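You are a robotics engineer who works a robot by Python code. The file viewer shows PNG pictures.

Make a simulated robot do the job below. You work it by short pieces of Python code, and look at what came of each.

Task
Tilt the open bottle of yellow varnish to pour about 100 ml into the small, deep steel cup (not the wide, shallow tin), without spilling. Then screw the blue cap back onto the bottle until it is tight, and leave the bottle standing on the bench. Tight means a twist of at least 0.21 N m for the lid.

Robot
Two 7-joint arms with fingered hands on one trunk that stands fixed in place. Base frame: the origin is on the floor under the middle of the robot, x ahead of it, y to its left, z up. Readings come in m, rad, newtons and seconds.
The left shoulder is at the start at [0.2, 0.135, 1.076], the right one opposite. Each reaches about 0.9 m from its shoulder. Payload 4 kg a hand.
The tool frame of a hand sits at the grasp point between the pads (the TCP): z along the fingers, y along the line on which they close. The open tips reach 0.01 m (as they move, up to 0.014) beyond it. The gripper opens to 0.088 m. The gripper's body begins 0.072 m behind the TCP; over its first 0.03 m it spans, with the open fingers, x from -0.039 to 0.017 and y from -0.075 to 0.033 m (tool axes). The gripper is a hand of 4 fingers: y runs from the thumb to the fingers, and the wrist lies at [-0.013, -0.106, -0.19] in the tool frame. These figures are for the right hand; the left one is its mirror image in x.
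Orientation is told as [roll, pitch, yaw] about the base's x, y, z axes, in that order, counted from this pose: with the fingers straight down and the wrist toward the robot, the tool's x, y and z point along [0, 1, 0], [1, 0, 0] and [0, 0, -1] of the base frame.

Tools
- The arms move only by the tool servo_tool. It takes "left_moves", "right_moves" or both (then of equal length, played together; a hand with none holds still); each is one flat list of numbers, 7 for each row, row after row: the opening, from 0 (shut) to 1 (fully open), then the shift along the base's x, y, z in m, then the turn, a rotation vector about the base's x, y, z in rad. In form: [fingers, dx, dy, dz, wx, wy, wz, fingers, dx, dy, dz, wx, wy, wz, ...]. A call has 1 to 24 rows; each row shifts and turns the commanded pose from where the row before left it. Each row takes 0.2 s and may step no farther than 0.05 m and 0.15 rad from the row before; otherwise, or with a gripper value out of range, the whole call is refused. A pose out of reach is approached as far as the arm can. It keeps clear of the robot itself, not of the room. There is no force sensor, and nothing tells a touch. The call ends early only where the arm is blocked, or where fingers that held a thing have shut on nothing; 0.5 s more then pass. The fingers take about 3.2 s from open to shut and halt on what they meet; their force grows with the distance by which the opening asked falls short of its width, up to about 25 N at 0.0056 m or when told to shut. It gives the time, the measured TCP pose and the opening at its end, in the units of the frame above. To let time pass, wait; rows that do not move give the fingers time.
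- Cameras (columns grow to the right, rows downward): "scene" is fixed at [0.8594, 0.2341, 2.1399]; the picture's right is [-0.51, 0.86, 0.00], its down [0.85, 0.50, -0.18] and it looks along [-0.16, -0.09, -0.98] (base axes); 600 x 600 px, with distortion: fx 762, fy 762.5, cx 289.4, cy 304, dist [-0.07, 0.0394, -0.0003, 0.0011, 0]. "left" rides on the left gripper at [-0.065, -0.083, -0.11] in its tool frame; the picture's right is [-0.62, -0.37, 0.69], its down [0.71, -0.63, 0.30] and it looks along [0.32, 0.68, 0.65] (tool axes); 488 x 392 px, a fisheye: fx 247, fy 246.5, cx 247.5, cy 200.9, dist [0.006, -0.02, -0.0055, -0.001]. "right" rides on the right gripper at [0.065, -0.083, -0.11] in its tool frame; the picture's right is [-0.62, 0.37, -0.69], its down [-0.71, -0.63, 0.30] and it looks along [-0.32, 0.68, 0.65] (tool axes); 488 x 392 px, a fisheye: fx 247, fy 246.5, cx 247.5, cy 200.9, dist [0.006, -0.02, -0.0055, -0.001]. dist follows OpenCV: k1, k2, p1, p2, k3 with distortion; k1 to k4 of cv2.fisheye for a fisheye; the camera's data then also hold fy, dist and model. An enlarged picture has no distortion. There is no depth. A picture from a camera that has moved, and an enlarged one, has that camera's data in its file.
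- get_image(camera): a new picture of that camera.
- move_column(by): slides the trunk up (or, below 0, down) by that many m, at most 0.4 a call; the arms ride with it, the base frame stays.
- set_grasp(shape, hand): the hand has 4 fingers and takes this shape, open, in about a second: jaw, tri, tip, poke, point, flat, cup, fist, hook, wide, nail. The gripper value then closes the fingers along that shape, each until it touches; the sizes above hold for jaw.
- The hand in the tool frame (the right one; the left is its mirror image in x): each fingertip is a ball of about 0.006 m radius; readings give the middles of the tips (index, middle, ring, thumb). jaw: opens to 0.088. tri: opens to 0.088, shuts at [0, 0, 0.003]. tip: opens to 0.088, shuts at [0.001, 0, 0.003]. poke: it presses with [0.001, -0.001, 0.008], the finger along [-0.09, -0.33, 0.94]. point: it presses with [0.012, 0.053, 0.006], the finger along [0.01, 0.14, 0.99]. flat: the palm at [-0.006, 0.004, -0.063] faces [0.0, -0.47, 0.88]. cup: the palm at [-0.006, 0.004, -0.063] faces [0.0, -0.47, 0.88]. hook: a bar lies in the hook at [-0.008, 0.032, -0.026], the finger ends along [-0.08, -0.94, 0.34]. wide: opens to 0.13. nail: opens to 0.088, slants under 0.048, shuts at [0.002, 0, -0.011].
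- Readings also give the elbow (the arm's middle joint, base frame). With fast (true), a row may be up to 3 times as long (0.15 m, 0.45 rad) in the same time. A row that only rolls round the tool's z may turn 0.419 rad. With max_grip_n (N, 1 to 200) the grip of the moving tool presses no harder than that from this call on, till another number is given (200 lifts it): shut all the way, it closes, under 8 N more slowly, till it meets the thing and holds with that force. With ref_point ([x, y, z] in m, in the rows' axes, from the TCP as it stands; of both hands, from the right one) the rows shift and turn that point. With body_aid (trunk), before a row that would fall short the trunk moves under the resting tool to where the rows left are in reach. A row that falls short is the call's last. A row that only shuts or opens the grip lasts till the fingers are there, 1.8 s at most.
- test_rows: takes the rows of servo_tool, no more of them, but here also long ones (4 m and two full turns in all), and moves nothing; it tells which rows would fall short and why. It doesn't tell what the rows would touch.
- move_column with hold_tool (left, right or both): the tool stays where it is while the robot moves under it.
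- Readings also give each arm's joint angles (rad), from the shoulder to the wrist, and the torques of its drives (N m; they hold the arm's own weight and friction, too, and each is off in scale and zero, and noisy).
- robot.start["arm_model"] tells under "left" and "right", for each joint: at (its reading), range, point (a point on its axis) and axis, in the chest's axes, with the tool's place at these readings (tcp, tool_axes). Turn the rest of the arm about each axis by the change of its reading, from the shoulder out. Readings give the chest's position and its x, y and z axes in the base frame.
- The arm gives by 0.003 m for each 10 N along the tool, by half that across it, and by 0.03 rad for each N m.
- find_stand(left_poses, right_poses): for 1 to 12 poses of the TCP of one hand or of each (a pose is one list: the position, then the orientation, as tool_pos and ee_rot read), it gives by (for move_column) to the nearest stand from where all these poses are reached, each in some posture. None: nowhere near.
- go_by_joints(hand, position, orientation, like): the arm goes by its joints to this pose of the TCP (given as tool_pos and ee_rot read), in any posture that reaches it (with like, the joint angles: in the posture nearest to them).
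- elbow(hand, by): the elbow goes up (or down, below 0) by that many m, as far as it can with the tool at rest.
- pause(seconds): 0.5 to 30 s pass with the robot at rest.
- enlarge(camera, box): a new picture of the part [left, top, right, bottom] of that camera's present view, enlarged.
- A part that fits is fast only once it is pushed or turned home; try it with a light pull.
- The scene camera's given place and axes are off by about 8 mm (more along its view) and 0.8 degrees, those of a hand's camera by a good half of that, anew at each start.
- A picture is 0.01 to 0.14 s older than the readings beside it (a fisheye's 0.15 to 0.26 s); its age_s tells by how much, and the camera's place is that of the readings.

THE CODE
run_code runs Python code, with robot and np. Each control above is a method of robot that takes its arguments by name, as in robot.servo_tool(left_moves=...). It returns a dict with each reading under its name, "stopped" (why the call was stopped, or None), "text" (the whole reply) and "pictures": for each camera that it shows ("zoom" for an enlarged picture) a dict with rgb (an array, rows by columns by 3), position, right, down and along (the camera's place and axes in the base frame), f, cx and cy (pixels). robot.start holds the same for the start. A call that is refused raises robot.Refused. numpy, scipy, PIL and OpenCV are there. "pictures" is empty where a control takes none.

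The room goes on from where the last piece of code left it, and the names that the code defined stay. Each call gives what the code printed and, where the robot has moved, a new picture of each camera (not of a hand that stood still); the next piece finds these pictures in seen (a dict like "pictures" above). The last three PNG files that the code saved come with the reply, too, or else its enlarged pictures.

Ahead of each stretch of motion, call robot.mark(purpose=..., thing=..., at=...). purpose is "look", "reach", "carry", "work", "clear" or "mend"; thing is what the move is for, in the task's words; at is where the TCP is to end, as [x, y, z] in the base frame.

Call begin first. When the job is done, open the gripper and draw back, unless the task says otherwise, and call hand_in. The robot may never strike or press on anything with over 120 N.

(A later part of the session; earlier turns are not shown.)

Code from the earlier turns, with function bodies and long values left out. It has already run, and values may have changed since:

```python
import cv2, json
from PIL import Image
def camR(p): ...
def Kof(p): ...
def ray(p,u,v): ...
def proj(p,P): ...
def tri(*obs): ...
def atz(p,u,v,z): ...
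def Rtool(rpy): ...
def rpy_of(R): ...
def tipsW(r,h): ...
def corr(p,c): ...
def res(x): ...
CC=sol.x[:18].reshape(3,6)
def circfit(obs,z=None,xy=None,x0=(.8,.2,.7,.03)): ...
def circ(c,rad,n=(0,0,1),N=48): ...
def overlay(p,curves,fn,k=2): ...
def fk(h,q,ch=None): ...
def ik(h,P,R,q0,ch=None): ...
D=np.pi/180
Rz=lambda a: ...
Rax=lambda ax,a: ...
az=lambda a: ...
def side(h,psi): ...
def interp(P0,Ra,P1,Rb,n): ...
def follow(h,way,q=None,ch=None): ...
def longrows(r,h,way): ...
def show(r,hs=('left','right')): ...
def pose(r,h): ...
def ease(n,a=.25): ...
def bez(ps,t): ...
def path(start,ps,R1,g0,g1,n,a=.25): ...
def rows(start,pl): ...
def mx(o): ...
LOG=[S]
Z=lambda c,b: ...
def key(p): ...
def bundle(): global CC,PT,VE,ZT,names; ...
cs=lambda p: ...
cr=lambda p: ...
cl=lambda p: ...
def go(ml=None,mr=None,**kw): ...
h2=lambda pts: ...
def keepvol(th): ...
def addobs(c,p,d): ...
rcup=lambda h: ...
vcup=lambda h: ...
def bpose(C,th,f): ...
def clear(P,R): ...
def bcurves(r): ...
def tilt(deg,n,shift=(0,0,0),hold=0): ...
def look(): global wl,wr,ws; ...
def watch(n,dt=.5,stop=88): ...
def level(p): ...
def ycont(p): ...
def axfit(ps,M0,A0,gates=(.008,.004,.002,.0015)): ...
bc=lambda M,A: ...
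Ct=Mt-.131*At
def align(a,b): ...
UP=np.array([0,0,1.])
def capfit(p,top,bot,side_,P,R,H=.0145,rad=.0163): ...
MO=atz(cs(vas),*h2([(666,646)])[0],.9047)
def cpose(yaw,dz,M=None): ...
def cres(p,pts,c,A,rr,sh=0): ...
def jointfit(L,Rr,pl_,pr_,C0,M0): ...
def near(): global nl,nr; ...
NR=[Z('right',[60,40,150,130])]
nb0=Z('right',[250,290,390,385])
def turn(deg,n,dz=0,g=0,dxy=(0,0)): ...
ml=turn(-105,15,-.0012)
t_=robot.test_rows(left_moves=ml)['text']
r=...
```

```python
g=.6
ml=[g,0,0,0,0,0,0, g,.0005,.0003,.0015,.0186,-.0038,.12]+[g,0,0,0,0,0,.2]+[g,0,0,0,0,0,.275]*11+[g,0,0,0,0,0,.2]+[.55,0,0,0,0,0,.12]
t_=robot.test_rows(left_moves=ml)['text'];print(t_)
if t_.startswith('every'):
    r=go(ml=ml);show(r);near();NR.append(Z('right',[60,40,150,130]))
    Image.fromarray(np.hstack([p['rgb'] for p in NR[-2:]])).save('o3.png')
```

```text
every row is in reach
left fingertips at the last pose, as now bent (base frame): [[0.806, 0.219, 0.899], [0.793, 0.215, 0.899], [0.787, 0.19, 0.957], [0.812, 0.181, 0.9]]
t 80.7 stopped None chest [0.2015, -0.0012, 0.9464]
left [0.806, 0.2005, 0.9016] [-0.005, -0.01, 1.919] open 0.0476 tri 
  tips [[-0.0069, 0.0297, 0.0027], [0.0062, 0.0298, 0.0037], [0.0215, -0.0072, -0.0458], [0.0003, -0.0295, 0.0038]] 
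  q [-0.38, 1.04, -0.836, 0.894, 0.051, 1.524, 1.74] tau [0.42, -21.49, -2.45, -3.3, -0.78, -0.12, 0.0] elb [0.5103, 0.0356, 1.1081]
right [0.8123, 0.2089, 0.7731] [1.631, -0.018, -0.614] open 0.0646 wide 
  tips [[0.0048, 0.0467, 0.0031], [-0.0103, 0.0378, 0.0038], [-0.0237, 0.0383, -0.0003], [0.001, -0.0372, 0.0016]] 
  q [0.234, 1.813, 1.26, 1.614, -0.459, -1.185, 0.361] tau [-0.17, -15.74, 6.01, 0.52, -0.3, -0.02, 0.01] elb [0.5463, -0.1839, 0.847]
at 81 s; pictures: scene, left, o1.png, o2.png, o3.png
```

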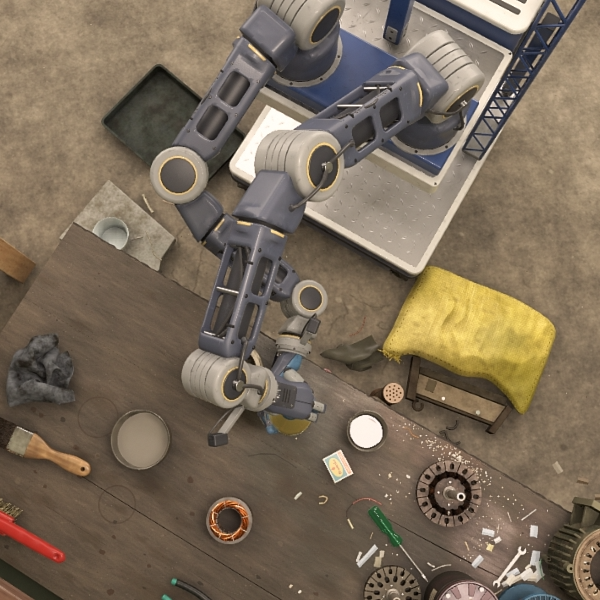

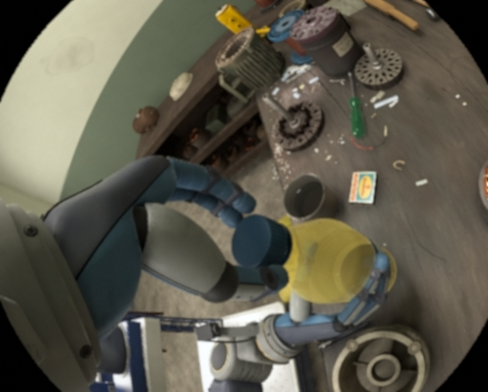

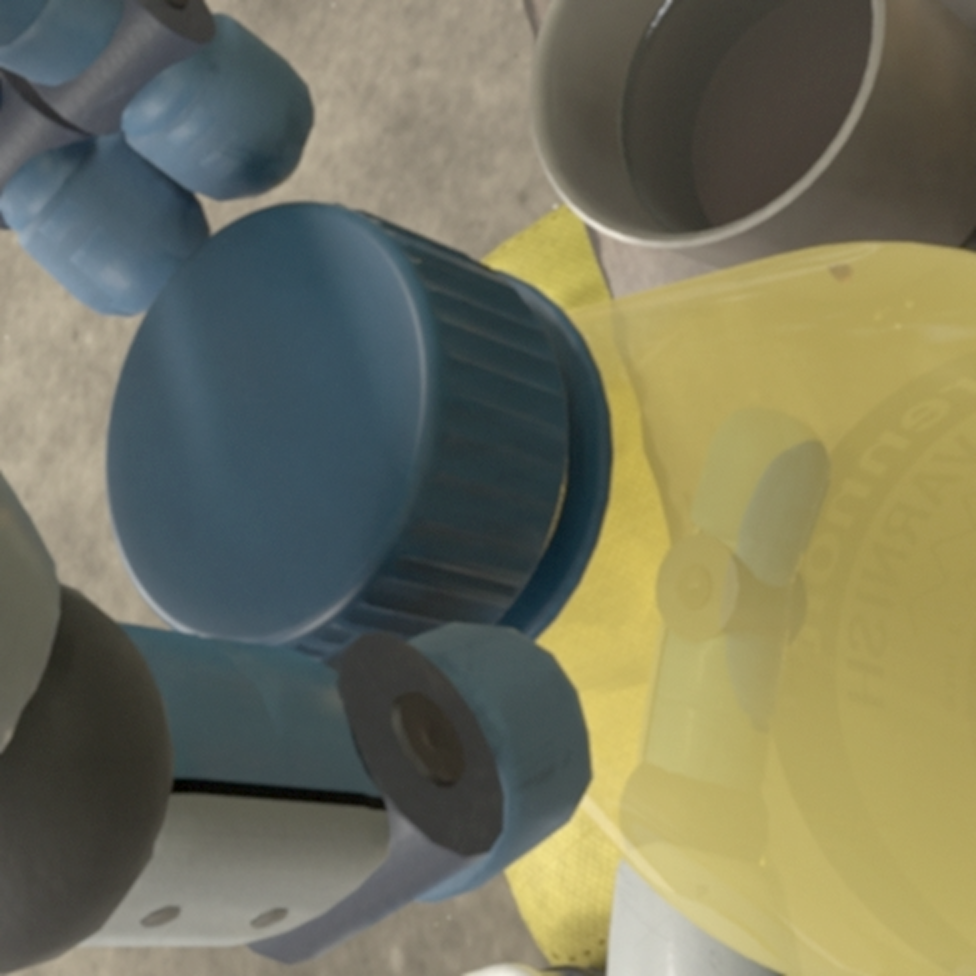

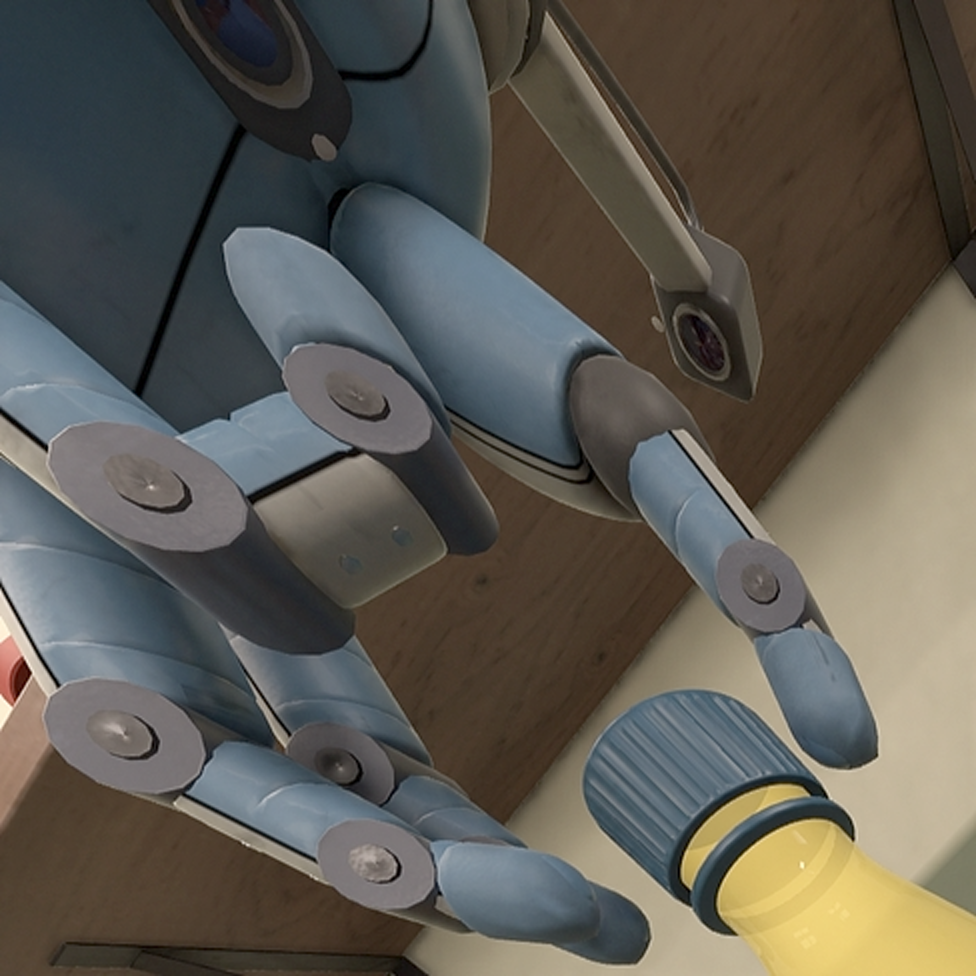

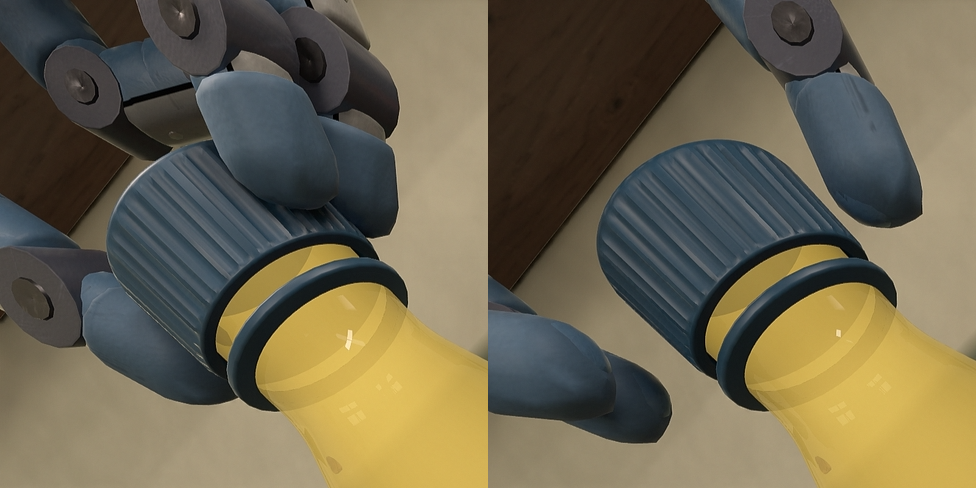

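```python
def brief(r):
    t=np.array(r['left_fingertips']);print('t',r['t'],r['stopped'],'yaw',round(r['left_ee_rot'][2]/D,1),r['left_tool_pos'],'tipx',t[[0,1,3],0],'open',r['left_opening'],'tauL',r['left_joint torques'],'tauR',r['right_joint torques'],'Rrot',r['right_ee_rot'])
NL=[]
def snap():
    NL.append(Z('left',[215,190,315,290]));NR.append(Z('right',[60,40,150,130]))
    g=lambda ps:((np.hstack([p['rgb'] for p in ps])/255.)**.75*255).astype(np.uint8)
    Image.fromarray(g(NL[-3:])).save('o1.png');Image.fromarray(g(NR[-3:])).save('o2.png')
r=go(ml=[0,0,0,0,0,0,0]+turn(-70,10,-.0007));brief(r);snap()
```

```text
t 84.4 None yaw 40.2 [0.8055, 0.2003, 0.9015] tipx [-0.0081  0.0094 -0.006 ] open 0.0205 tauL [-0.82, -16.92, -0.65, -4.32, -0.11, -0.66, -0.1] tauR [-1.56, -15.32, 5.37, 1.01, -0.43, 0.5, -0.14] Rrot [1.632, -0.015, -0.624]
at 84 s; pictures: scene, left, o1.png, o2.png
```

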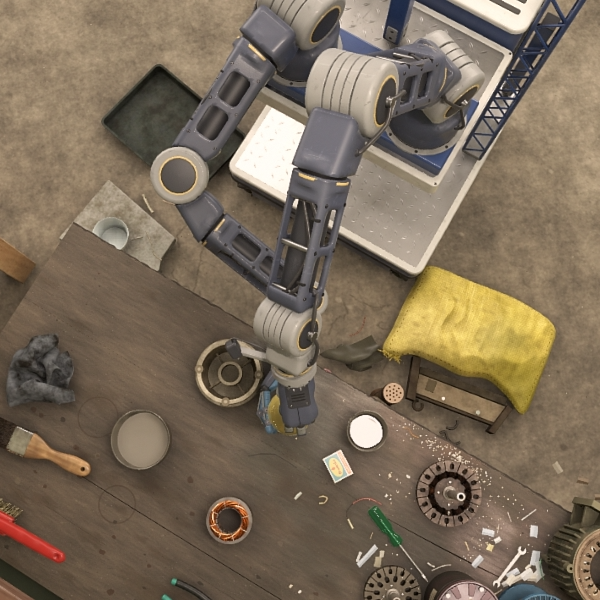

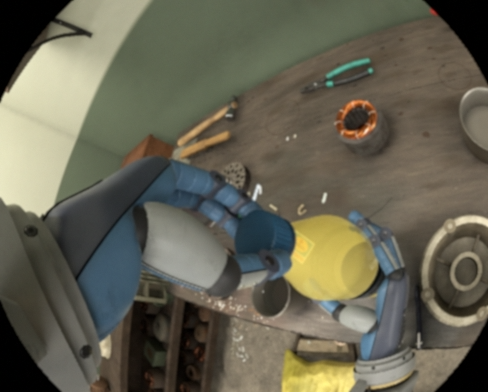

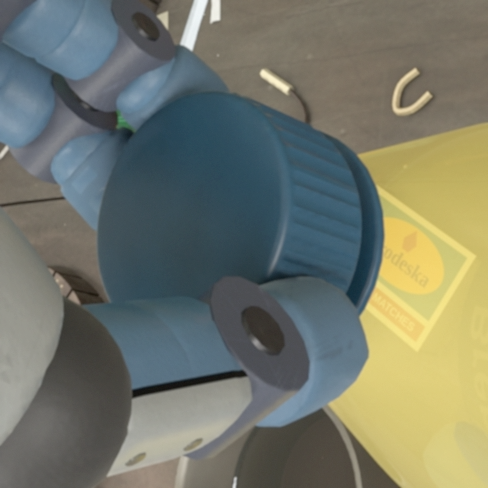

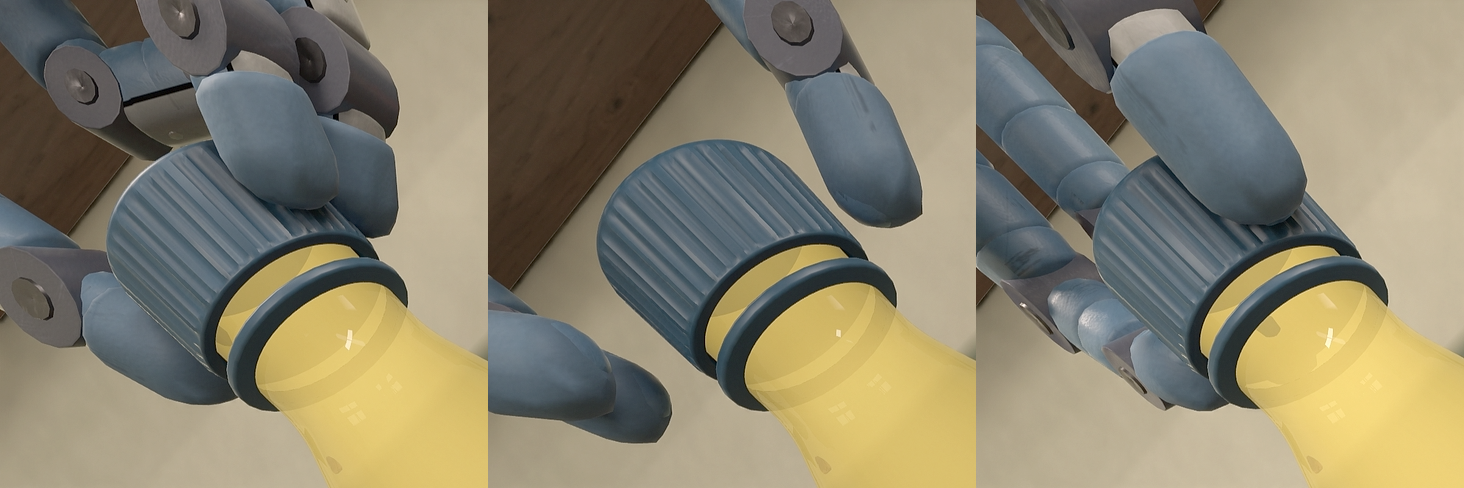

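```python
def feats(h,q):
    p,R,pts,axs=fk(h,q);F=np.zeros((7,12));g=np.array([0,0,9.81])
    def pm(X,upto):return np.array([axs[i]@np.cross(X-pts[i],g) if i<upto else 0 for i in range(7)])
    F[:,0]=pm(pts[3],3);F[:,1]=pm(pts[5],5)
    for k in range(3):F[:,2+k]=axs@np.cross(R[:,k],g)*.1
    F[:,5:]=np.diag([.2,.3,.2,.2,.1,.08,.04]);return F
sg=np.array([.35,.4,.25,.25,.15,.07,.035])
free=[x for x in LOG if x['t']<68.5 or abs(x['t']-80.7)<.05]
Fm=np.vstack([feats('left',x['left_joint angles'])/sg[:,None] for x in free]);ym=np.concatenate([np.array(x['left_joint torques'])/sg for x in free])
th=np.linalg.solve(Fm.T@Fm+np.diag([.01]*5+[1]*7),Fm.T@ym);print(th)
def dtau(x):return np.array(x['left_joint torques'])-feats('left',x['left_joint angles'])@th
def wrench(xs):
    d=np.mean([dtau(x) for x in xs],0);p,R,pts,axs=fk('left',xs[-1]['left_joint angles'])
    J=np.hstack([np.cross(axs,p-pts),axs])/sg[:,None];Cv=np.linalg.inv(J.T@J+np.diag(1/np.array([10,10,10,.06,.06,1.])**2))
    return Cv@J.T@(d/sg),np.sqrt(Cv[5,5])
for x in LOG:print(x['t'],dtau(x).round(2),wrench([x])[0].round(2),wrench([x])[1].round(3))
```

```text
[ 3.7107  1.3506 -0.1154  0.6262 -7.5957  0.0262 -3.9474  1.6847 -0.4933 -0.1881 -1.3642  0.3631]
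0.0 [-0.04 -0.84  0.03 -0.18  0.12  0.02  0.02] [-0.3  -0.37  1.17  0.01 -0.01  0.01] 0.055
2.1 [-0.02 -0.2   0.06  0.14  0.2  -0.04 -0.03] [ 0.43  0.02 -0.05  0.   -0.02 -0.03] 0.055
4.0 [-0.09 -0.51  0.23 -0.28  0.08  0.04  0.01] [ 0.03 -0.44  0.99  0.01  0.   -0.  ] 0.055
10.0 [-0.07  0.54 -0.05  0.22 -0.13 -0.05  0.03] [ 0.59 -0.13 -1.3   0.01 -0.01  0.04] 0.053
11.9 [ 0.38  0.04  0.06  0.37 -0.22 -0.04 -0.  ] [-0.88  0.17  0.65  0.01 -0.02  0.  ] 0.054
13.8 [-0.03  0.95 -0.37 -0.04 -0.07 -0.02 -0.02] [ 1.33  0.04 -2.57 -0.   -0.   -0.02] 0.054
18.3 [-0.12 -0.27 -0.15 -0.02  0.01  0.03 -0.  ] [-0.39 -0.05  0.46  0.    0.   -0.01] 0.053
21.2 [-0.08 -0.14 -0.08 -0.11  0.06 -0.    0.01] [-0.04  0.03  0.26 -0.    0.    0.01] 0.053
26.3 [ 0.11  0.04 -0.15 -0.14  0.03  0.03 -0.  ] [-0.28  0.08  0.25 -0.01  0.   -0.01] 0.053
28.1 [ 0.04  0.09 -0.18 -0.14  0.06  0.02  0.02] [-0.16  0.07  0.09 -0.01  0.    0.01] 0.053
30.4 [-0.    0.05 -0.15  0.04  0.05  0.02  0.01] [-0.24 -0.02 -0.04 -0.    0.    0.01] 0.053
34.9 [ 0.12 -0.01 -0.19  0.01  0.05  0.    0.02] [-0.38  0.05  0.11 -0.    0.    0.02] 0.053
42.6 [-0.14  0.01 -0.1  -0.02  0.05 -0.02  0.02] [ 0.12  0.02 -0.15 -0.    0.    0.02] 0.053
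57.2 [-0.14 -0.14 -0.04  0.02  0.04  0.01  0.02] [-0.09 -0.12  0.18  0.    0.    0.02] 0.053
62.3 [-0.21 -0.2  -0.16 -0.14  0.02  0.    0.  ] [-0.07  0.05  0.3  -0.    0.   -0.  ] 0.053
63.4 [-0.05  0.49 -0.11 -0.06  0.02 -0.03 -0.01] [ 0.53  0.22 -0.9  -0.01  0.   -0.01] 0.053
67.6 [ 0.01 -0.47  0.47  0.11 -0.02 -0.06 -0.02] [ 0.14 -0.11 -0.15 -0.01 -0.01 -0.03] 0.054
68.3 [-0.03 -0.58  0.74  0.03 -0.16  0.04  0.  ] [-0.13 -0.39  0.03  0.   -0.    0.01] 0.055
69.5 [-0.36  2.29  1.27  0.9   0.26  0.16  0.05] [-0.35 -0.42 -3.96  0.03  0.    0.11] 0.056
73.0 [ 0.26  1.87 -0.11  0.92 -0.05  0.53 -0.1 ] [-1.1   0.23 -2.37 -0.01  0.02 -0.08] 0.062
76.2 [-0.71  2.41 -1.22  0.71 -0.29  0.25 -0.05] [-1.3  -0.24 -3.91  0.01  0.01 -0.09] 0.054
80.7 [ 0.41 -0.95  0.7   0.02 -0.21 -0.05 -0.05] [-0.01  0.05  0.3  -0.01 -0.01 -0.07] 0.055
84.4 [-0.83 -0.43  1.12 -0.02  0.02 -0.09 -0.18] [-0.6  -1.53  0.3  -0.01 -0.01 -0.25] 0.055
at 84 s; pictures: none, as the robot has not moved
```

```python
r=go(ml=turn(-15,3));brief(r);print(dtau(r).round(2),wrench([r])[0].round(2));snap()
```

```text
t 85.5 None yaw 26.0 [0.806, 0.2001, 0.9016] tipx [-0.007   0.0089 -0.0019] open 0.0205 tauL [-1.26, -17.18, 0.47, -4.58, 0.18, -0.72, -0.15] tauR [-1.6, -15.53, 5.3, 1.9, -0.47, 0.85, -0.23] Rrot [1.631, -0.016, -0.63]
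[-1.27 -1.    1.35 -0.19  0.2  -0.1  -0.24] [-1.23 -2.16  1.47 -0.02 -0.01 -0.35]
at 86 s; pictures: scene, left, o1.png, o2.png
```

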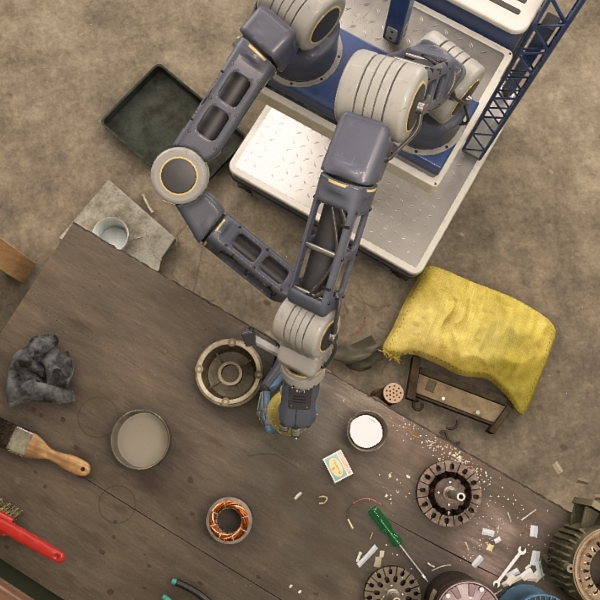

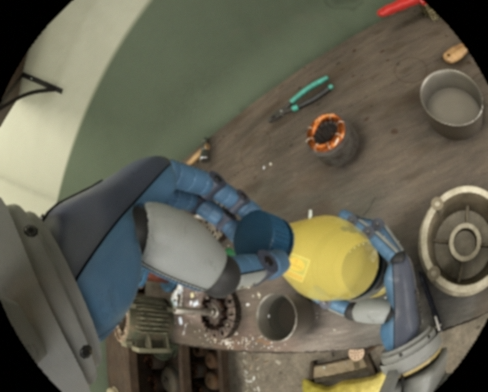

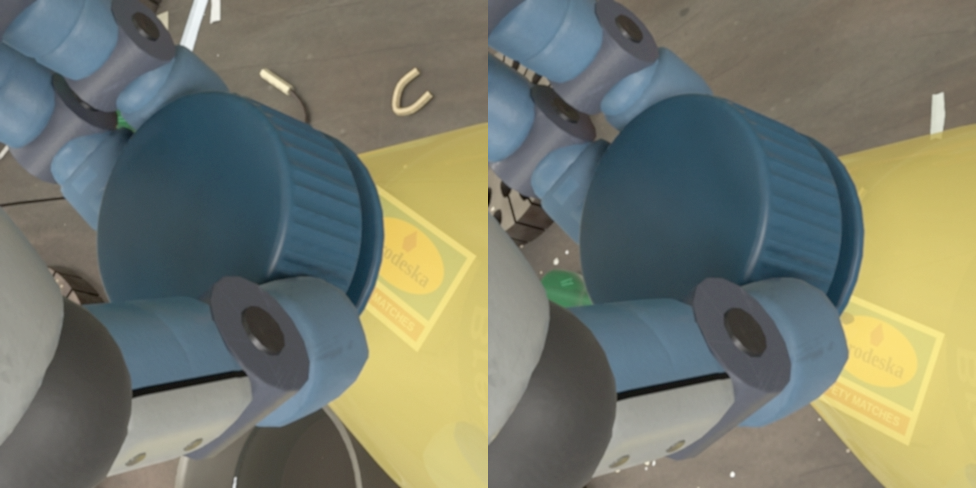

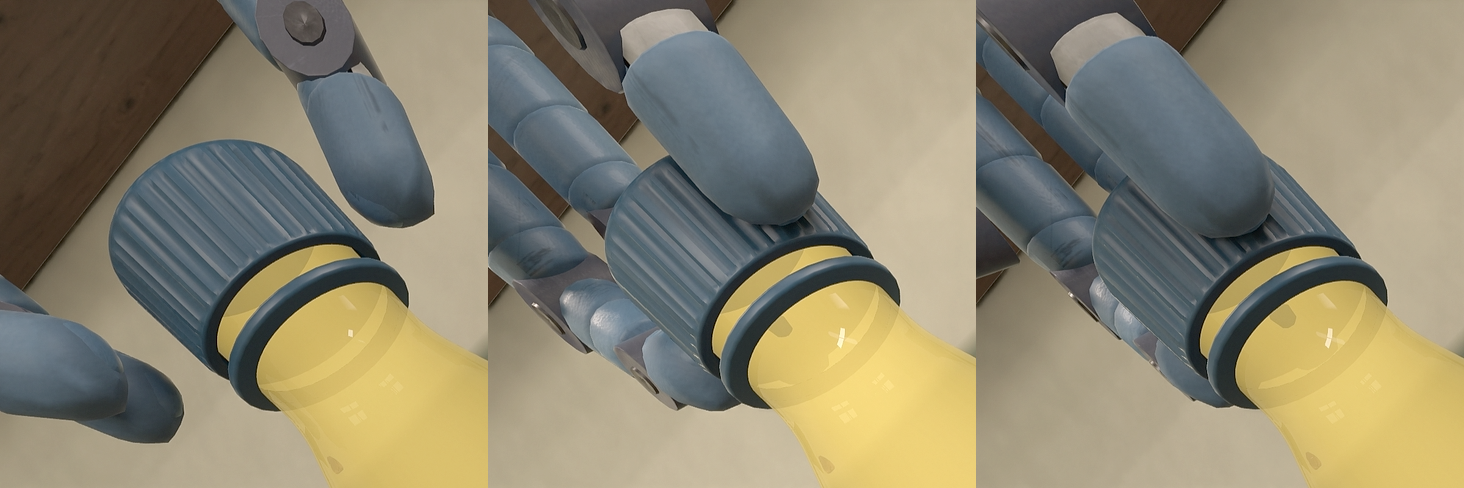

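```python
def crop(p,b,k=4):
    im=p['rgb'][b[1]:b[3],b[0]:b[2]].astype(float);im=np.clip((im-15)/110,0,1)*255
    return cv2.resize(im.astype(np.uint8),None,fx=k,fy=k,interpolation=cv2.INTER_CUBIC)
Image.fromarray(np.hstack([crop(p,(110,170,300,390)) for p in NR[-2:]])).save('o1.png')
Image.fromarray(np.hstack([crop(p,(240,100,400,310)) for p in NL[-2:]])).save('o2.png')
nb1=Z('right',[250,290,390,385]);Image.fromarray(np.hstack([nb0['rgb'],nb1['rgb']])).save('o3.png')
base=np.mean([x['right_joint torques'] for x in LOG if x['t'] in(67.6,68.3,80.7)],0)
for x in LOG[-6:]:
    p,R,pts,axs=fk('right',x['right_joint angles']);c=p+R@Ct;d=np.array(x['right_joint torques'])-base
    J=np.hstack([np.cross(axs,c-pts),axs])/sg[:,None];Cv=np.linalg.inv(J.T@J+np.diag(1/np.array([10,10,10,1,1,1.])**2));print(x['t'],(Cv@J.T@(d/sg)).round(2),np.sqrt(Cv[5,5]).round(2))
```

```text
69.5 [ 1.24  1.01 -0.96  0.14 -0.19 -0.16] 0.2
73.0 [ 0.6  -1.01 -0.12  0.02  0.07  0.13] 0.2
76.2 [ 0.94 -0.35  0.36 -0.03  0.14  0.04] 0.2
80.7 [ 0.19 -0.12 -0.32  0.1  -0.11  0.  ] 0.2
84.4 [ 0.26  1.95 -1.67  0.06 -0.33  0.12] 0.2
85.5 [-1.9   0.07 -0.08 -0.25  0.09  0.63] 0.2
at 86 s; pictures: o1.png, o2.png, o3.png
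```

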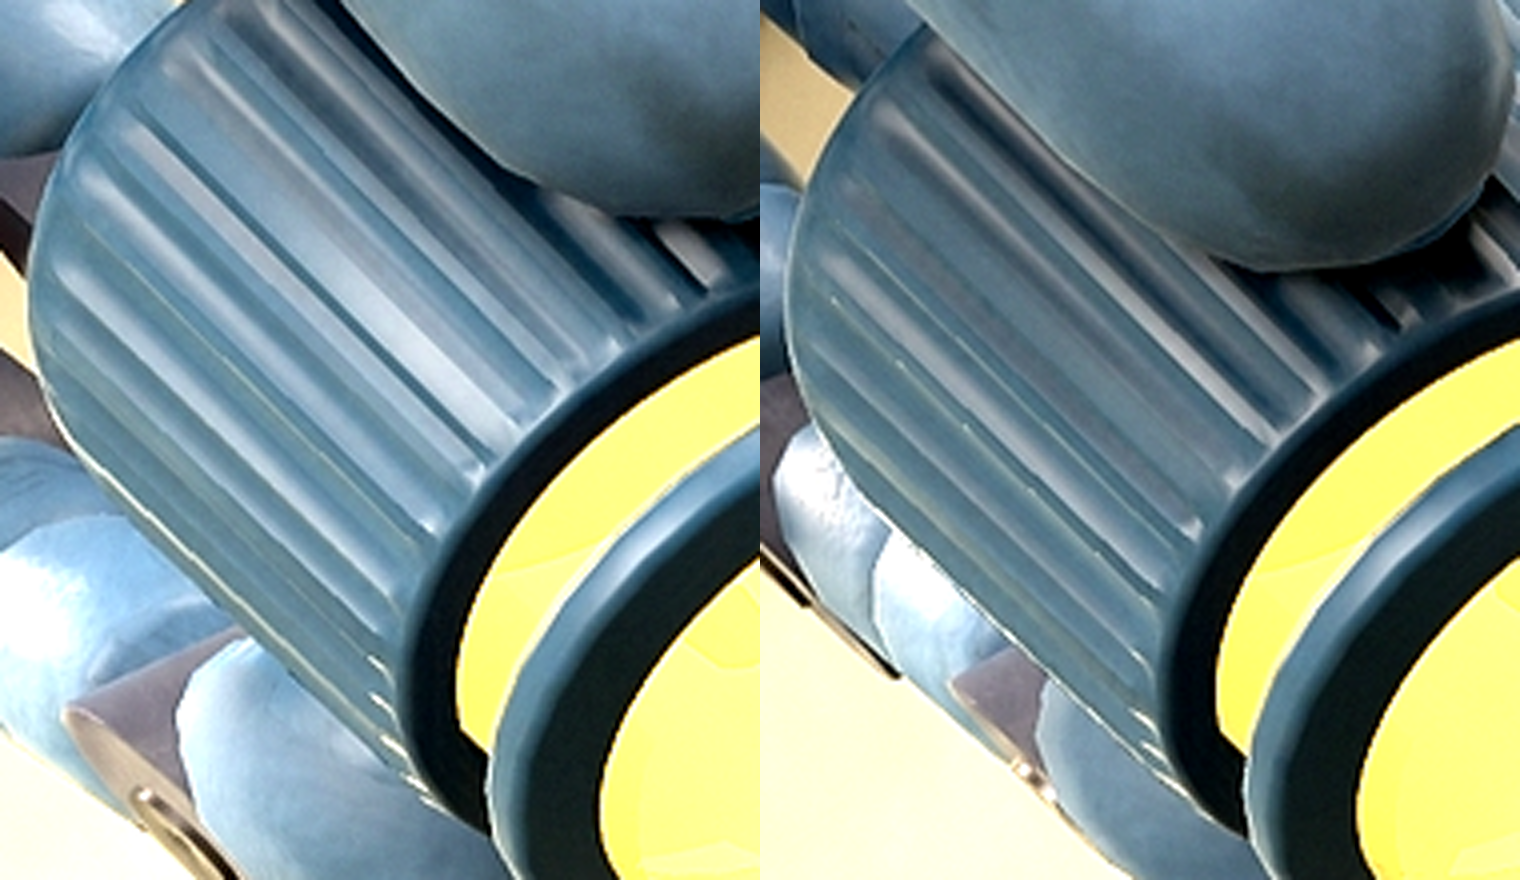

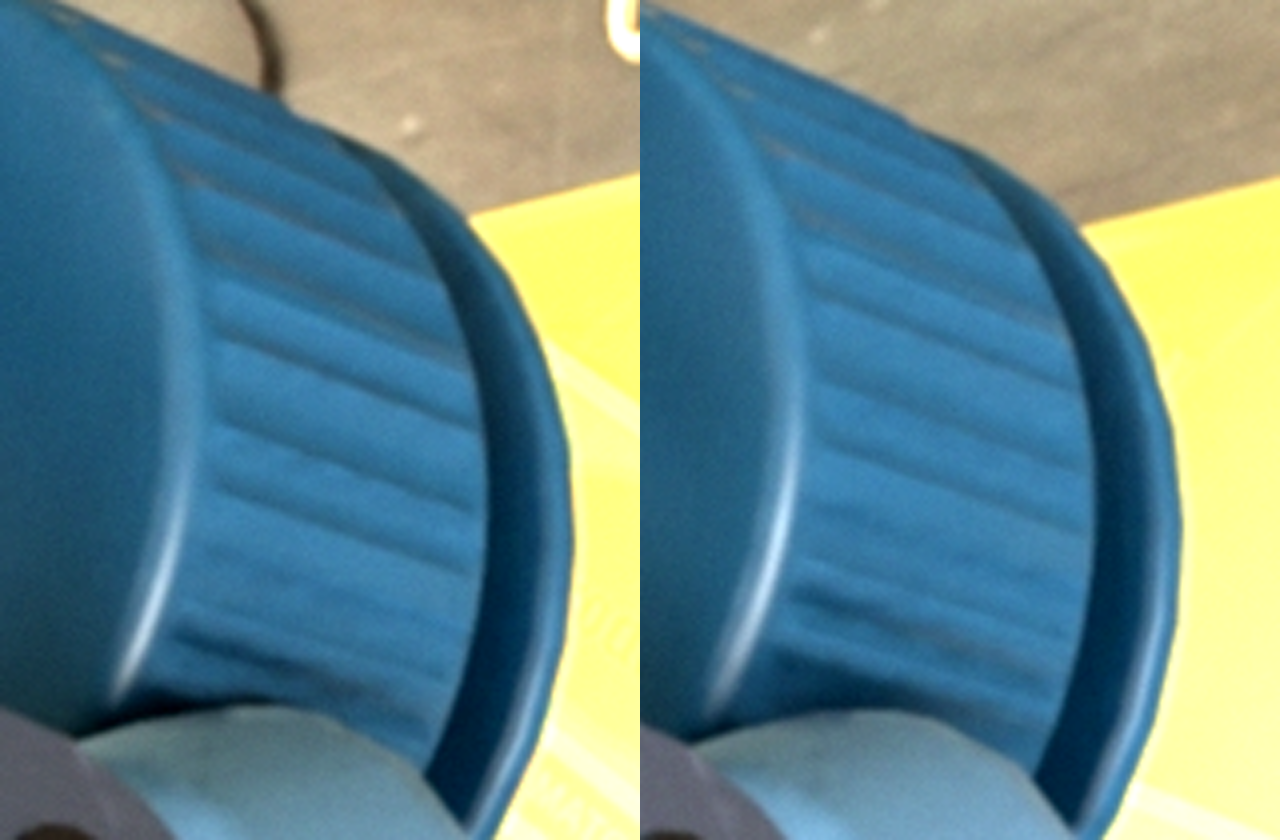

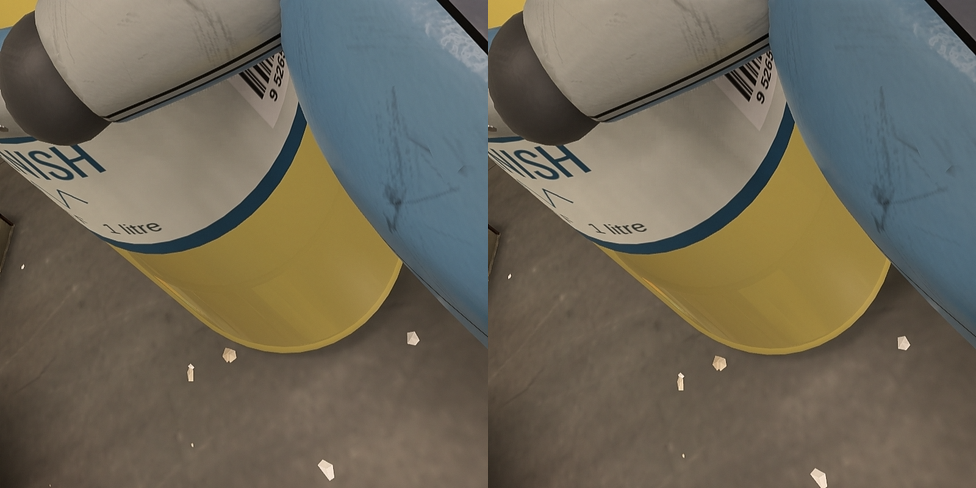

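```python
r=go(ml=turn(-15,3));brief(r);print(dtau(r).round(2),wrench([r])[0].round(2));snap()
Image.fromarray(np.hstack([crop(p,(110,170,300,390),3) for p in NR[-3:]])).save('o2.png')
Image.fromarray(np.hstack([crop(p,(240,100,400,310),3) for p in NL[-3:]])).save('o3.png')
```

```text
t 86.6 None yaw 9.7 [0.8069, 0.2006, 0.9029] tipx [-0.0038  0.0073  0.0048] open 0.0068 tauL [-0.67, -16.78, 1.32, -3.21, 0.35, 0.4, -0.01] tauR [0.05, -14.55, 4.99, -2.03, 0.96, 0.46, -0.13] Rrot [1.645, -0.027, -0.617]
[-0.67 -0.56  0.94  1.28  0.29  1.09 -0.1 ] [-6.51 -2.11  1.79 -0.01  0.02 -0.09]
at 87 s; pictures: scene, right, left, o1.png, o2.png, o3.png
```

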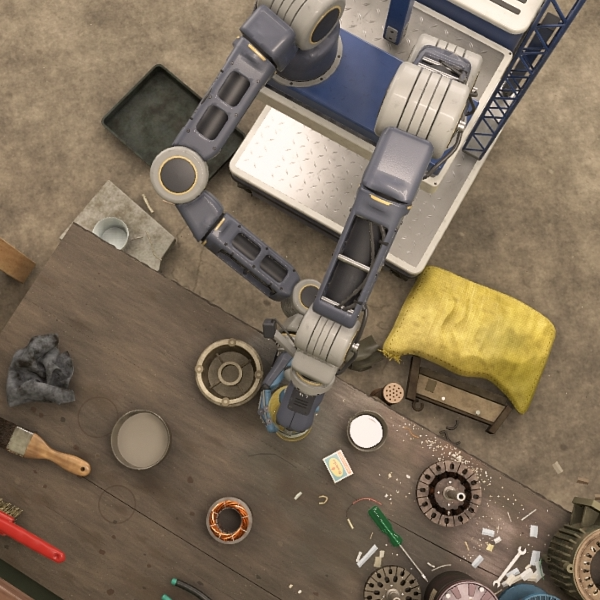

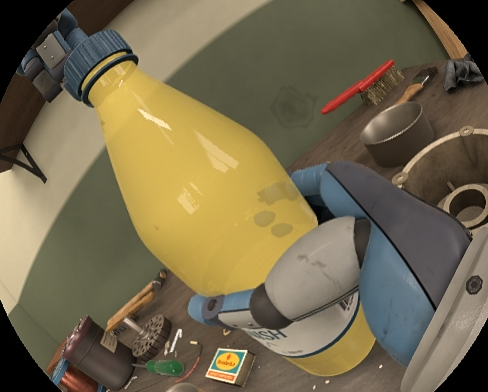

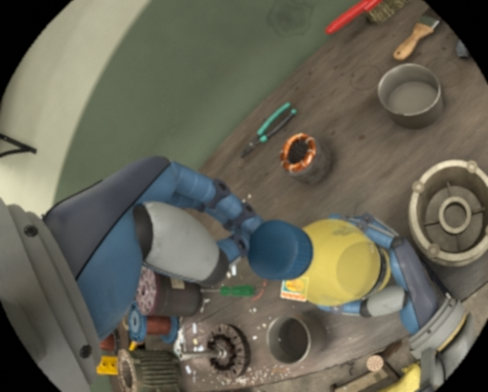

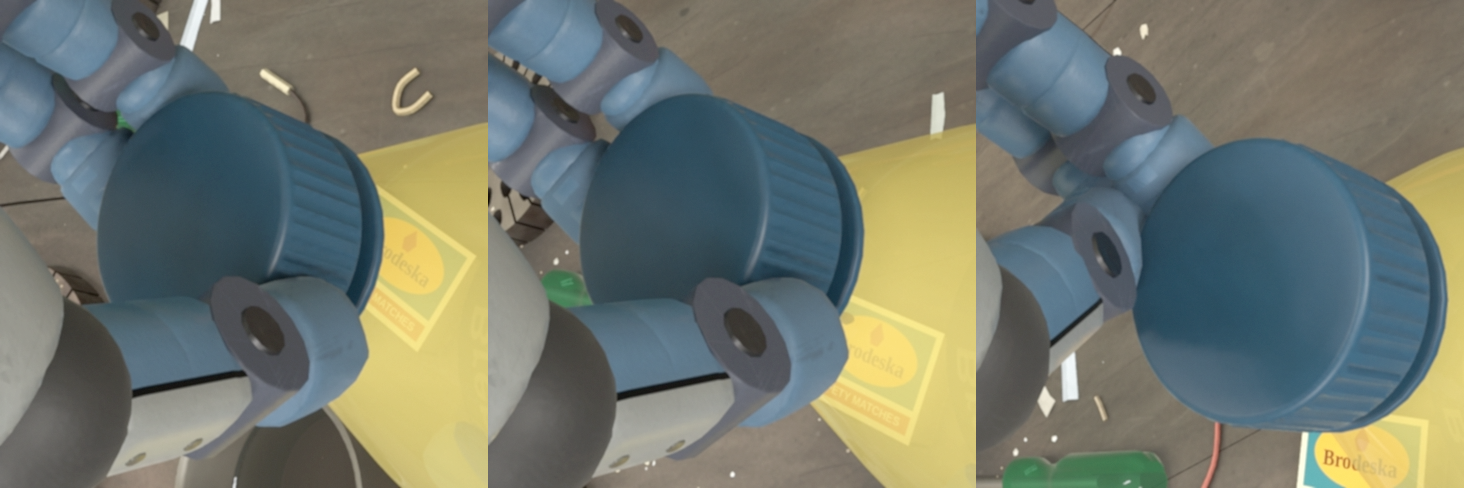

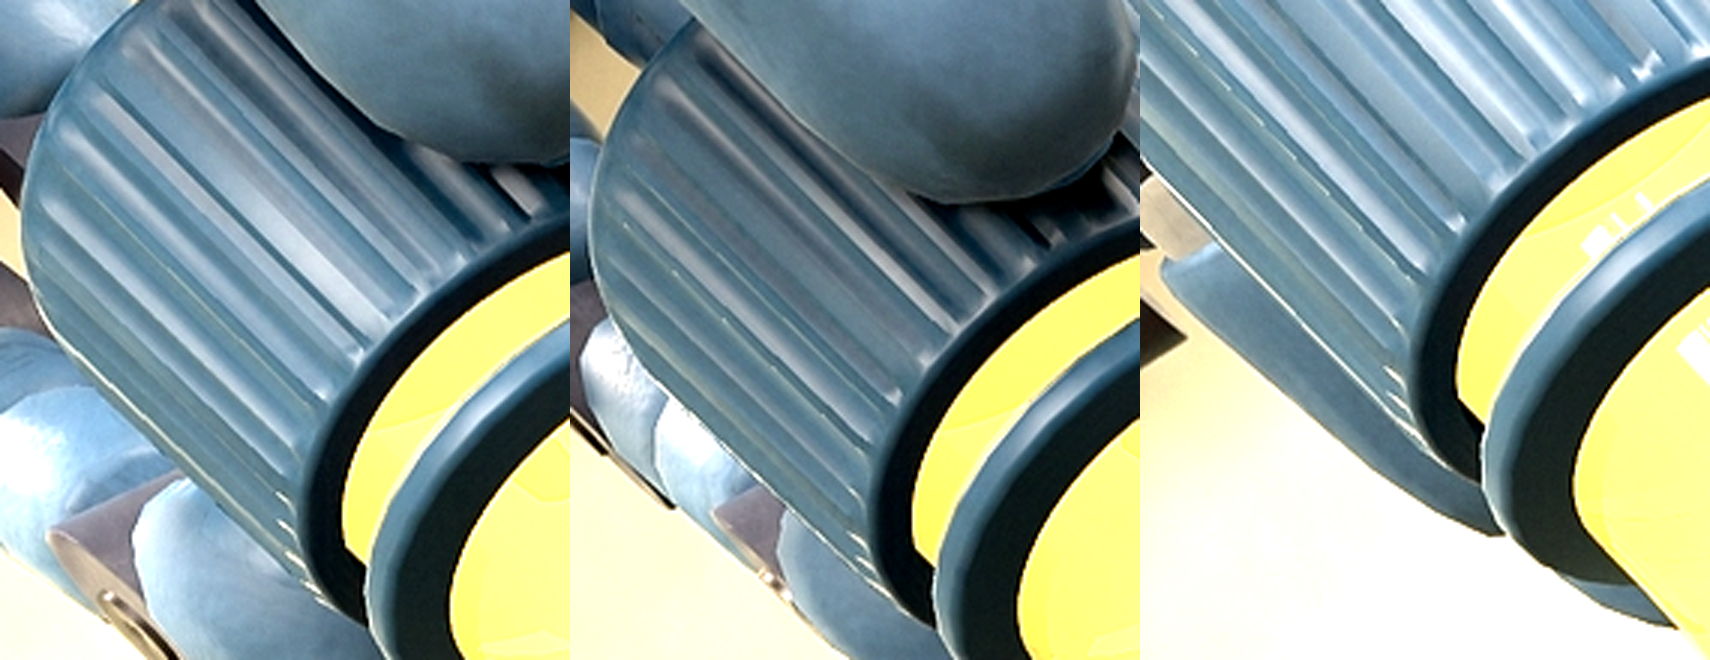

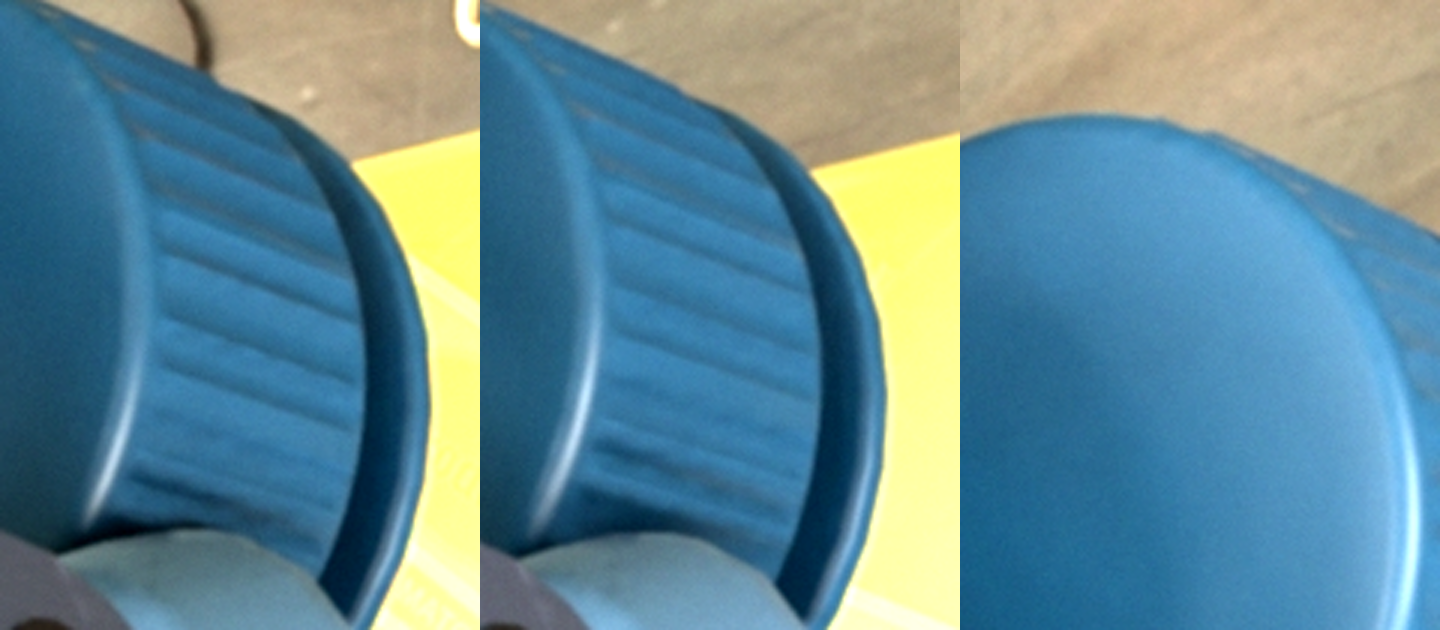

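```python
r=LOG[-1];show(r);Pl,Rl=pose(r,'left');P,R=pose(r,'right')
u=lambda pts:[(a-976,b) for a,b in pts]
print(capfit(corr(NL[-1],CC[2]),u([(1133,300),(1150,208),(1200,157),(1262,139),(1150,370),(1230,419),(1368,270),(1345,180),(1330,375)]),u([(1432,300),(1415,230),(1420,365),(1370,423)]),[],Pl,Rl,H=.0155,rad=.0165))
M,A,*o=axfit([cl(seen['left']),cr(seen['right'])],MO+[-.006,-.008,0],UP);print(M,A,o)
vds=Z('scene',[240,360,340,460]);vdr=Z('right',[30,10,150,130]);nb2=Z('right',[250,290,390,385])
Image.fromarray(np.hstack([nb0['rgb'],nb2['rgb']])).save('o1.png');overlay(vdr,[],'o2.png');overlay(vds,[],'o3.png',1)
```

```text
t 86.6 stopped None chest [0.2013, -0.001, 0.9465]
left [0.8069, 0.2006, 0.9029] [0.001, -0.002, 0.169] open 0.0068 tri 
  tips [[-0.0038, 0.0024, 0.0012], [0.0073, 0.0092, 0.0031], [0.0203, -0.0044, -0.0544], [0.0048, 0.0057, -0.0056]] 
  q [0.12, 0.532, 0.0, 1.62, -0.091, 0.342, 0.124] tau [-0.67, -16.78, 1.32, -3.21, 0.35, 0.4, -0.01] elb [0.4127, 0.1622, 1.237]
right [0.8106, 0.208, 0.7742] [1.645, -0.027, -0.617] open 0.0645 wide 
  tips [[0.005, 0.0445, 0.0025], [-0.0082, 0.0375, 0.0041], [-0.0231, 0.0399, -0.0004], [0.001, -0.0372, 0.0016]] 
  q [0.237, 1.817, 1.258, 1.62, -0.475, -1.196, 0.368] tau [0.05, -14.55, 4.99, -2.03, 0.96, 0.46, -0.13] elb [0.5444, -0.181, 0.8498]
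(array([-0.0093, -0.0159, -0.0093,  0.1002,  0.0404]), np.float64(0.0005009714879782891))
[0.6741 0.1578 0.9047] [-0.1036 -0.0914  0.9904] [np.float64(-0.037700000000035164), np.int64(0), np.int64(0)]
at 87 s; pictures: o1.png, o2.png, o3.png
```

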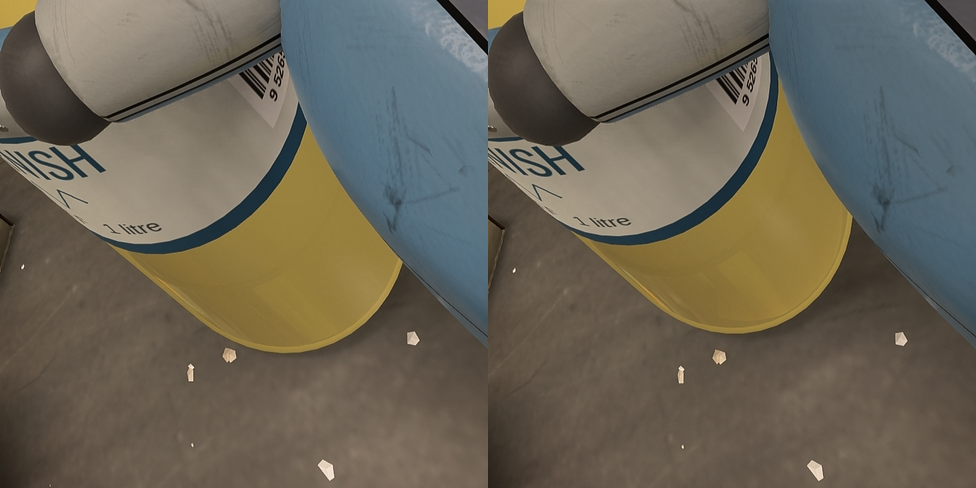

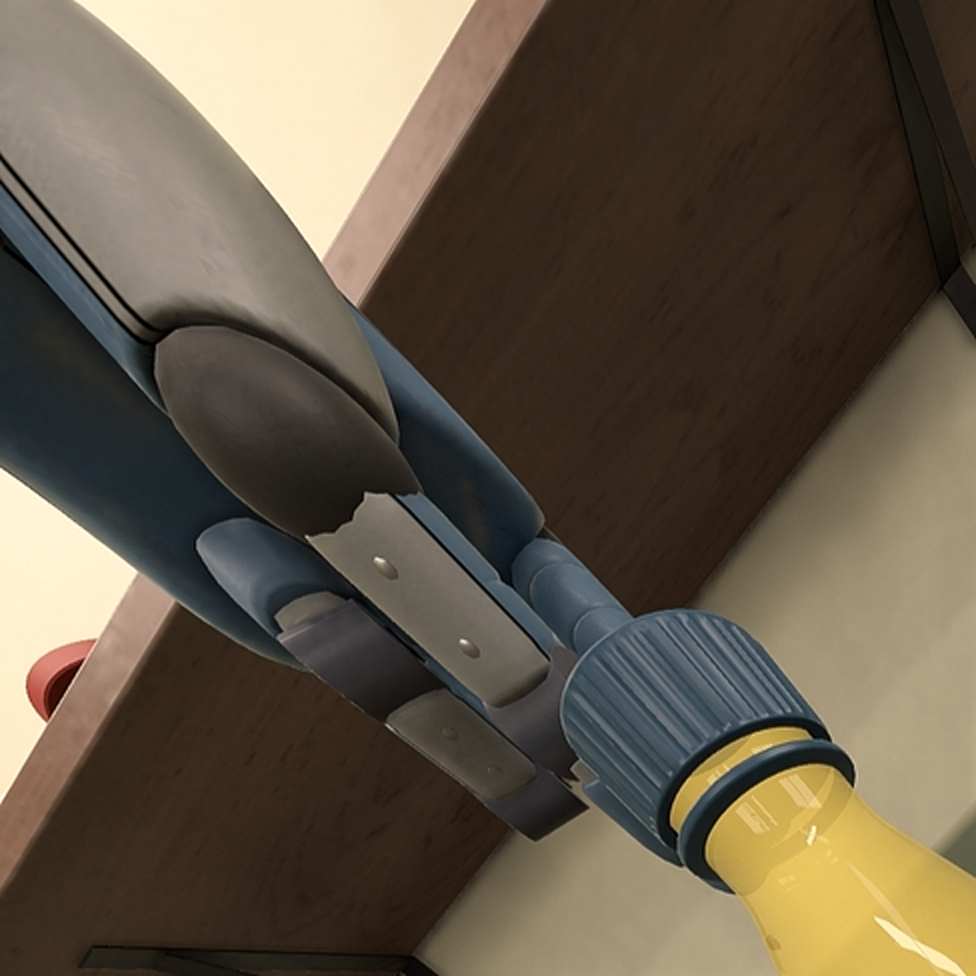

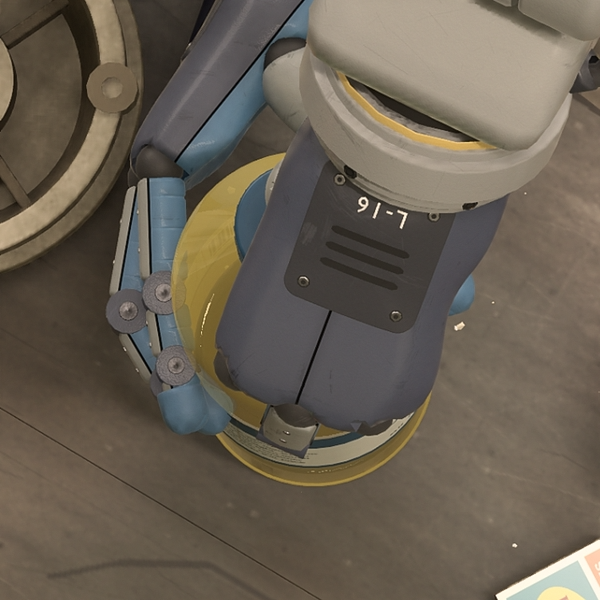

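```python
robot.mark(purpose='mend',thing='blue cap',at=[.81,.203,.928])
r=go(ml=[0,.002,.002,.005,0,0,0, 0,.001,.001,.01,0,0,0, .1,0,0,.008,0,0,0, .6,0,0,.003,0,0,0, .6,0,0,0,0,0,0]);show(r)
vel=Z('left',[240,190,420,330]);ver=robot.get_image(camera='right')['pictures']['right'];ves=Z('scene',[240,360,340,460])
overlay(vel,[],'o1.png');overlay(ver,[],'o2.png');overlay(ves,[],'o3.png',1)
```

```text
t 88.1 stopped None chest [0.2014, -0.001, 0.9464]
left [0.8085, 0.2026, 0.9279] [0.001, 0.002, 0.168] open 0.0513 tri 
  tips [[-0.0081, 0.0315, 0.0035], [0.0067, 0.0334, 0.0029], [0.0217, -0.0057, -0.0469], [0.0005, -0.0329, 0.0019]] 
  q [0.131, 0.506, 0.012, 1.574, -0.084, 0.417, 0.112] tau [-0.1, -16.26, 0.46, -4.86, -0.01, -0.51, 0.1] elb [0.4043, 0.1635, 1.2423]
right [0.8126, 0.2081, 0.7726] [1.632, -0.02, -0.615] open 0.0645 wide 
  tips [[0.0068, 0.0463, 0.0028], [-0.009, 0.0377, 0.0044], [-0.0233, 0.04, 0.0011], [0.001, -0.0372, 0.0016]] 
  q [0.236, 1.812, 1.26, 1.613, -0.456, -1.183, 0.361] tau [-0.51, -15.94, 5.83, 1.18, -0.21, 0.08, -0.08] elb [0.5466, -0.1828, 0.8472]
at 88 s; pictures: scene, left, o1.png, o2.png, o3.png
```

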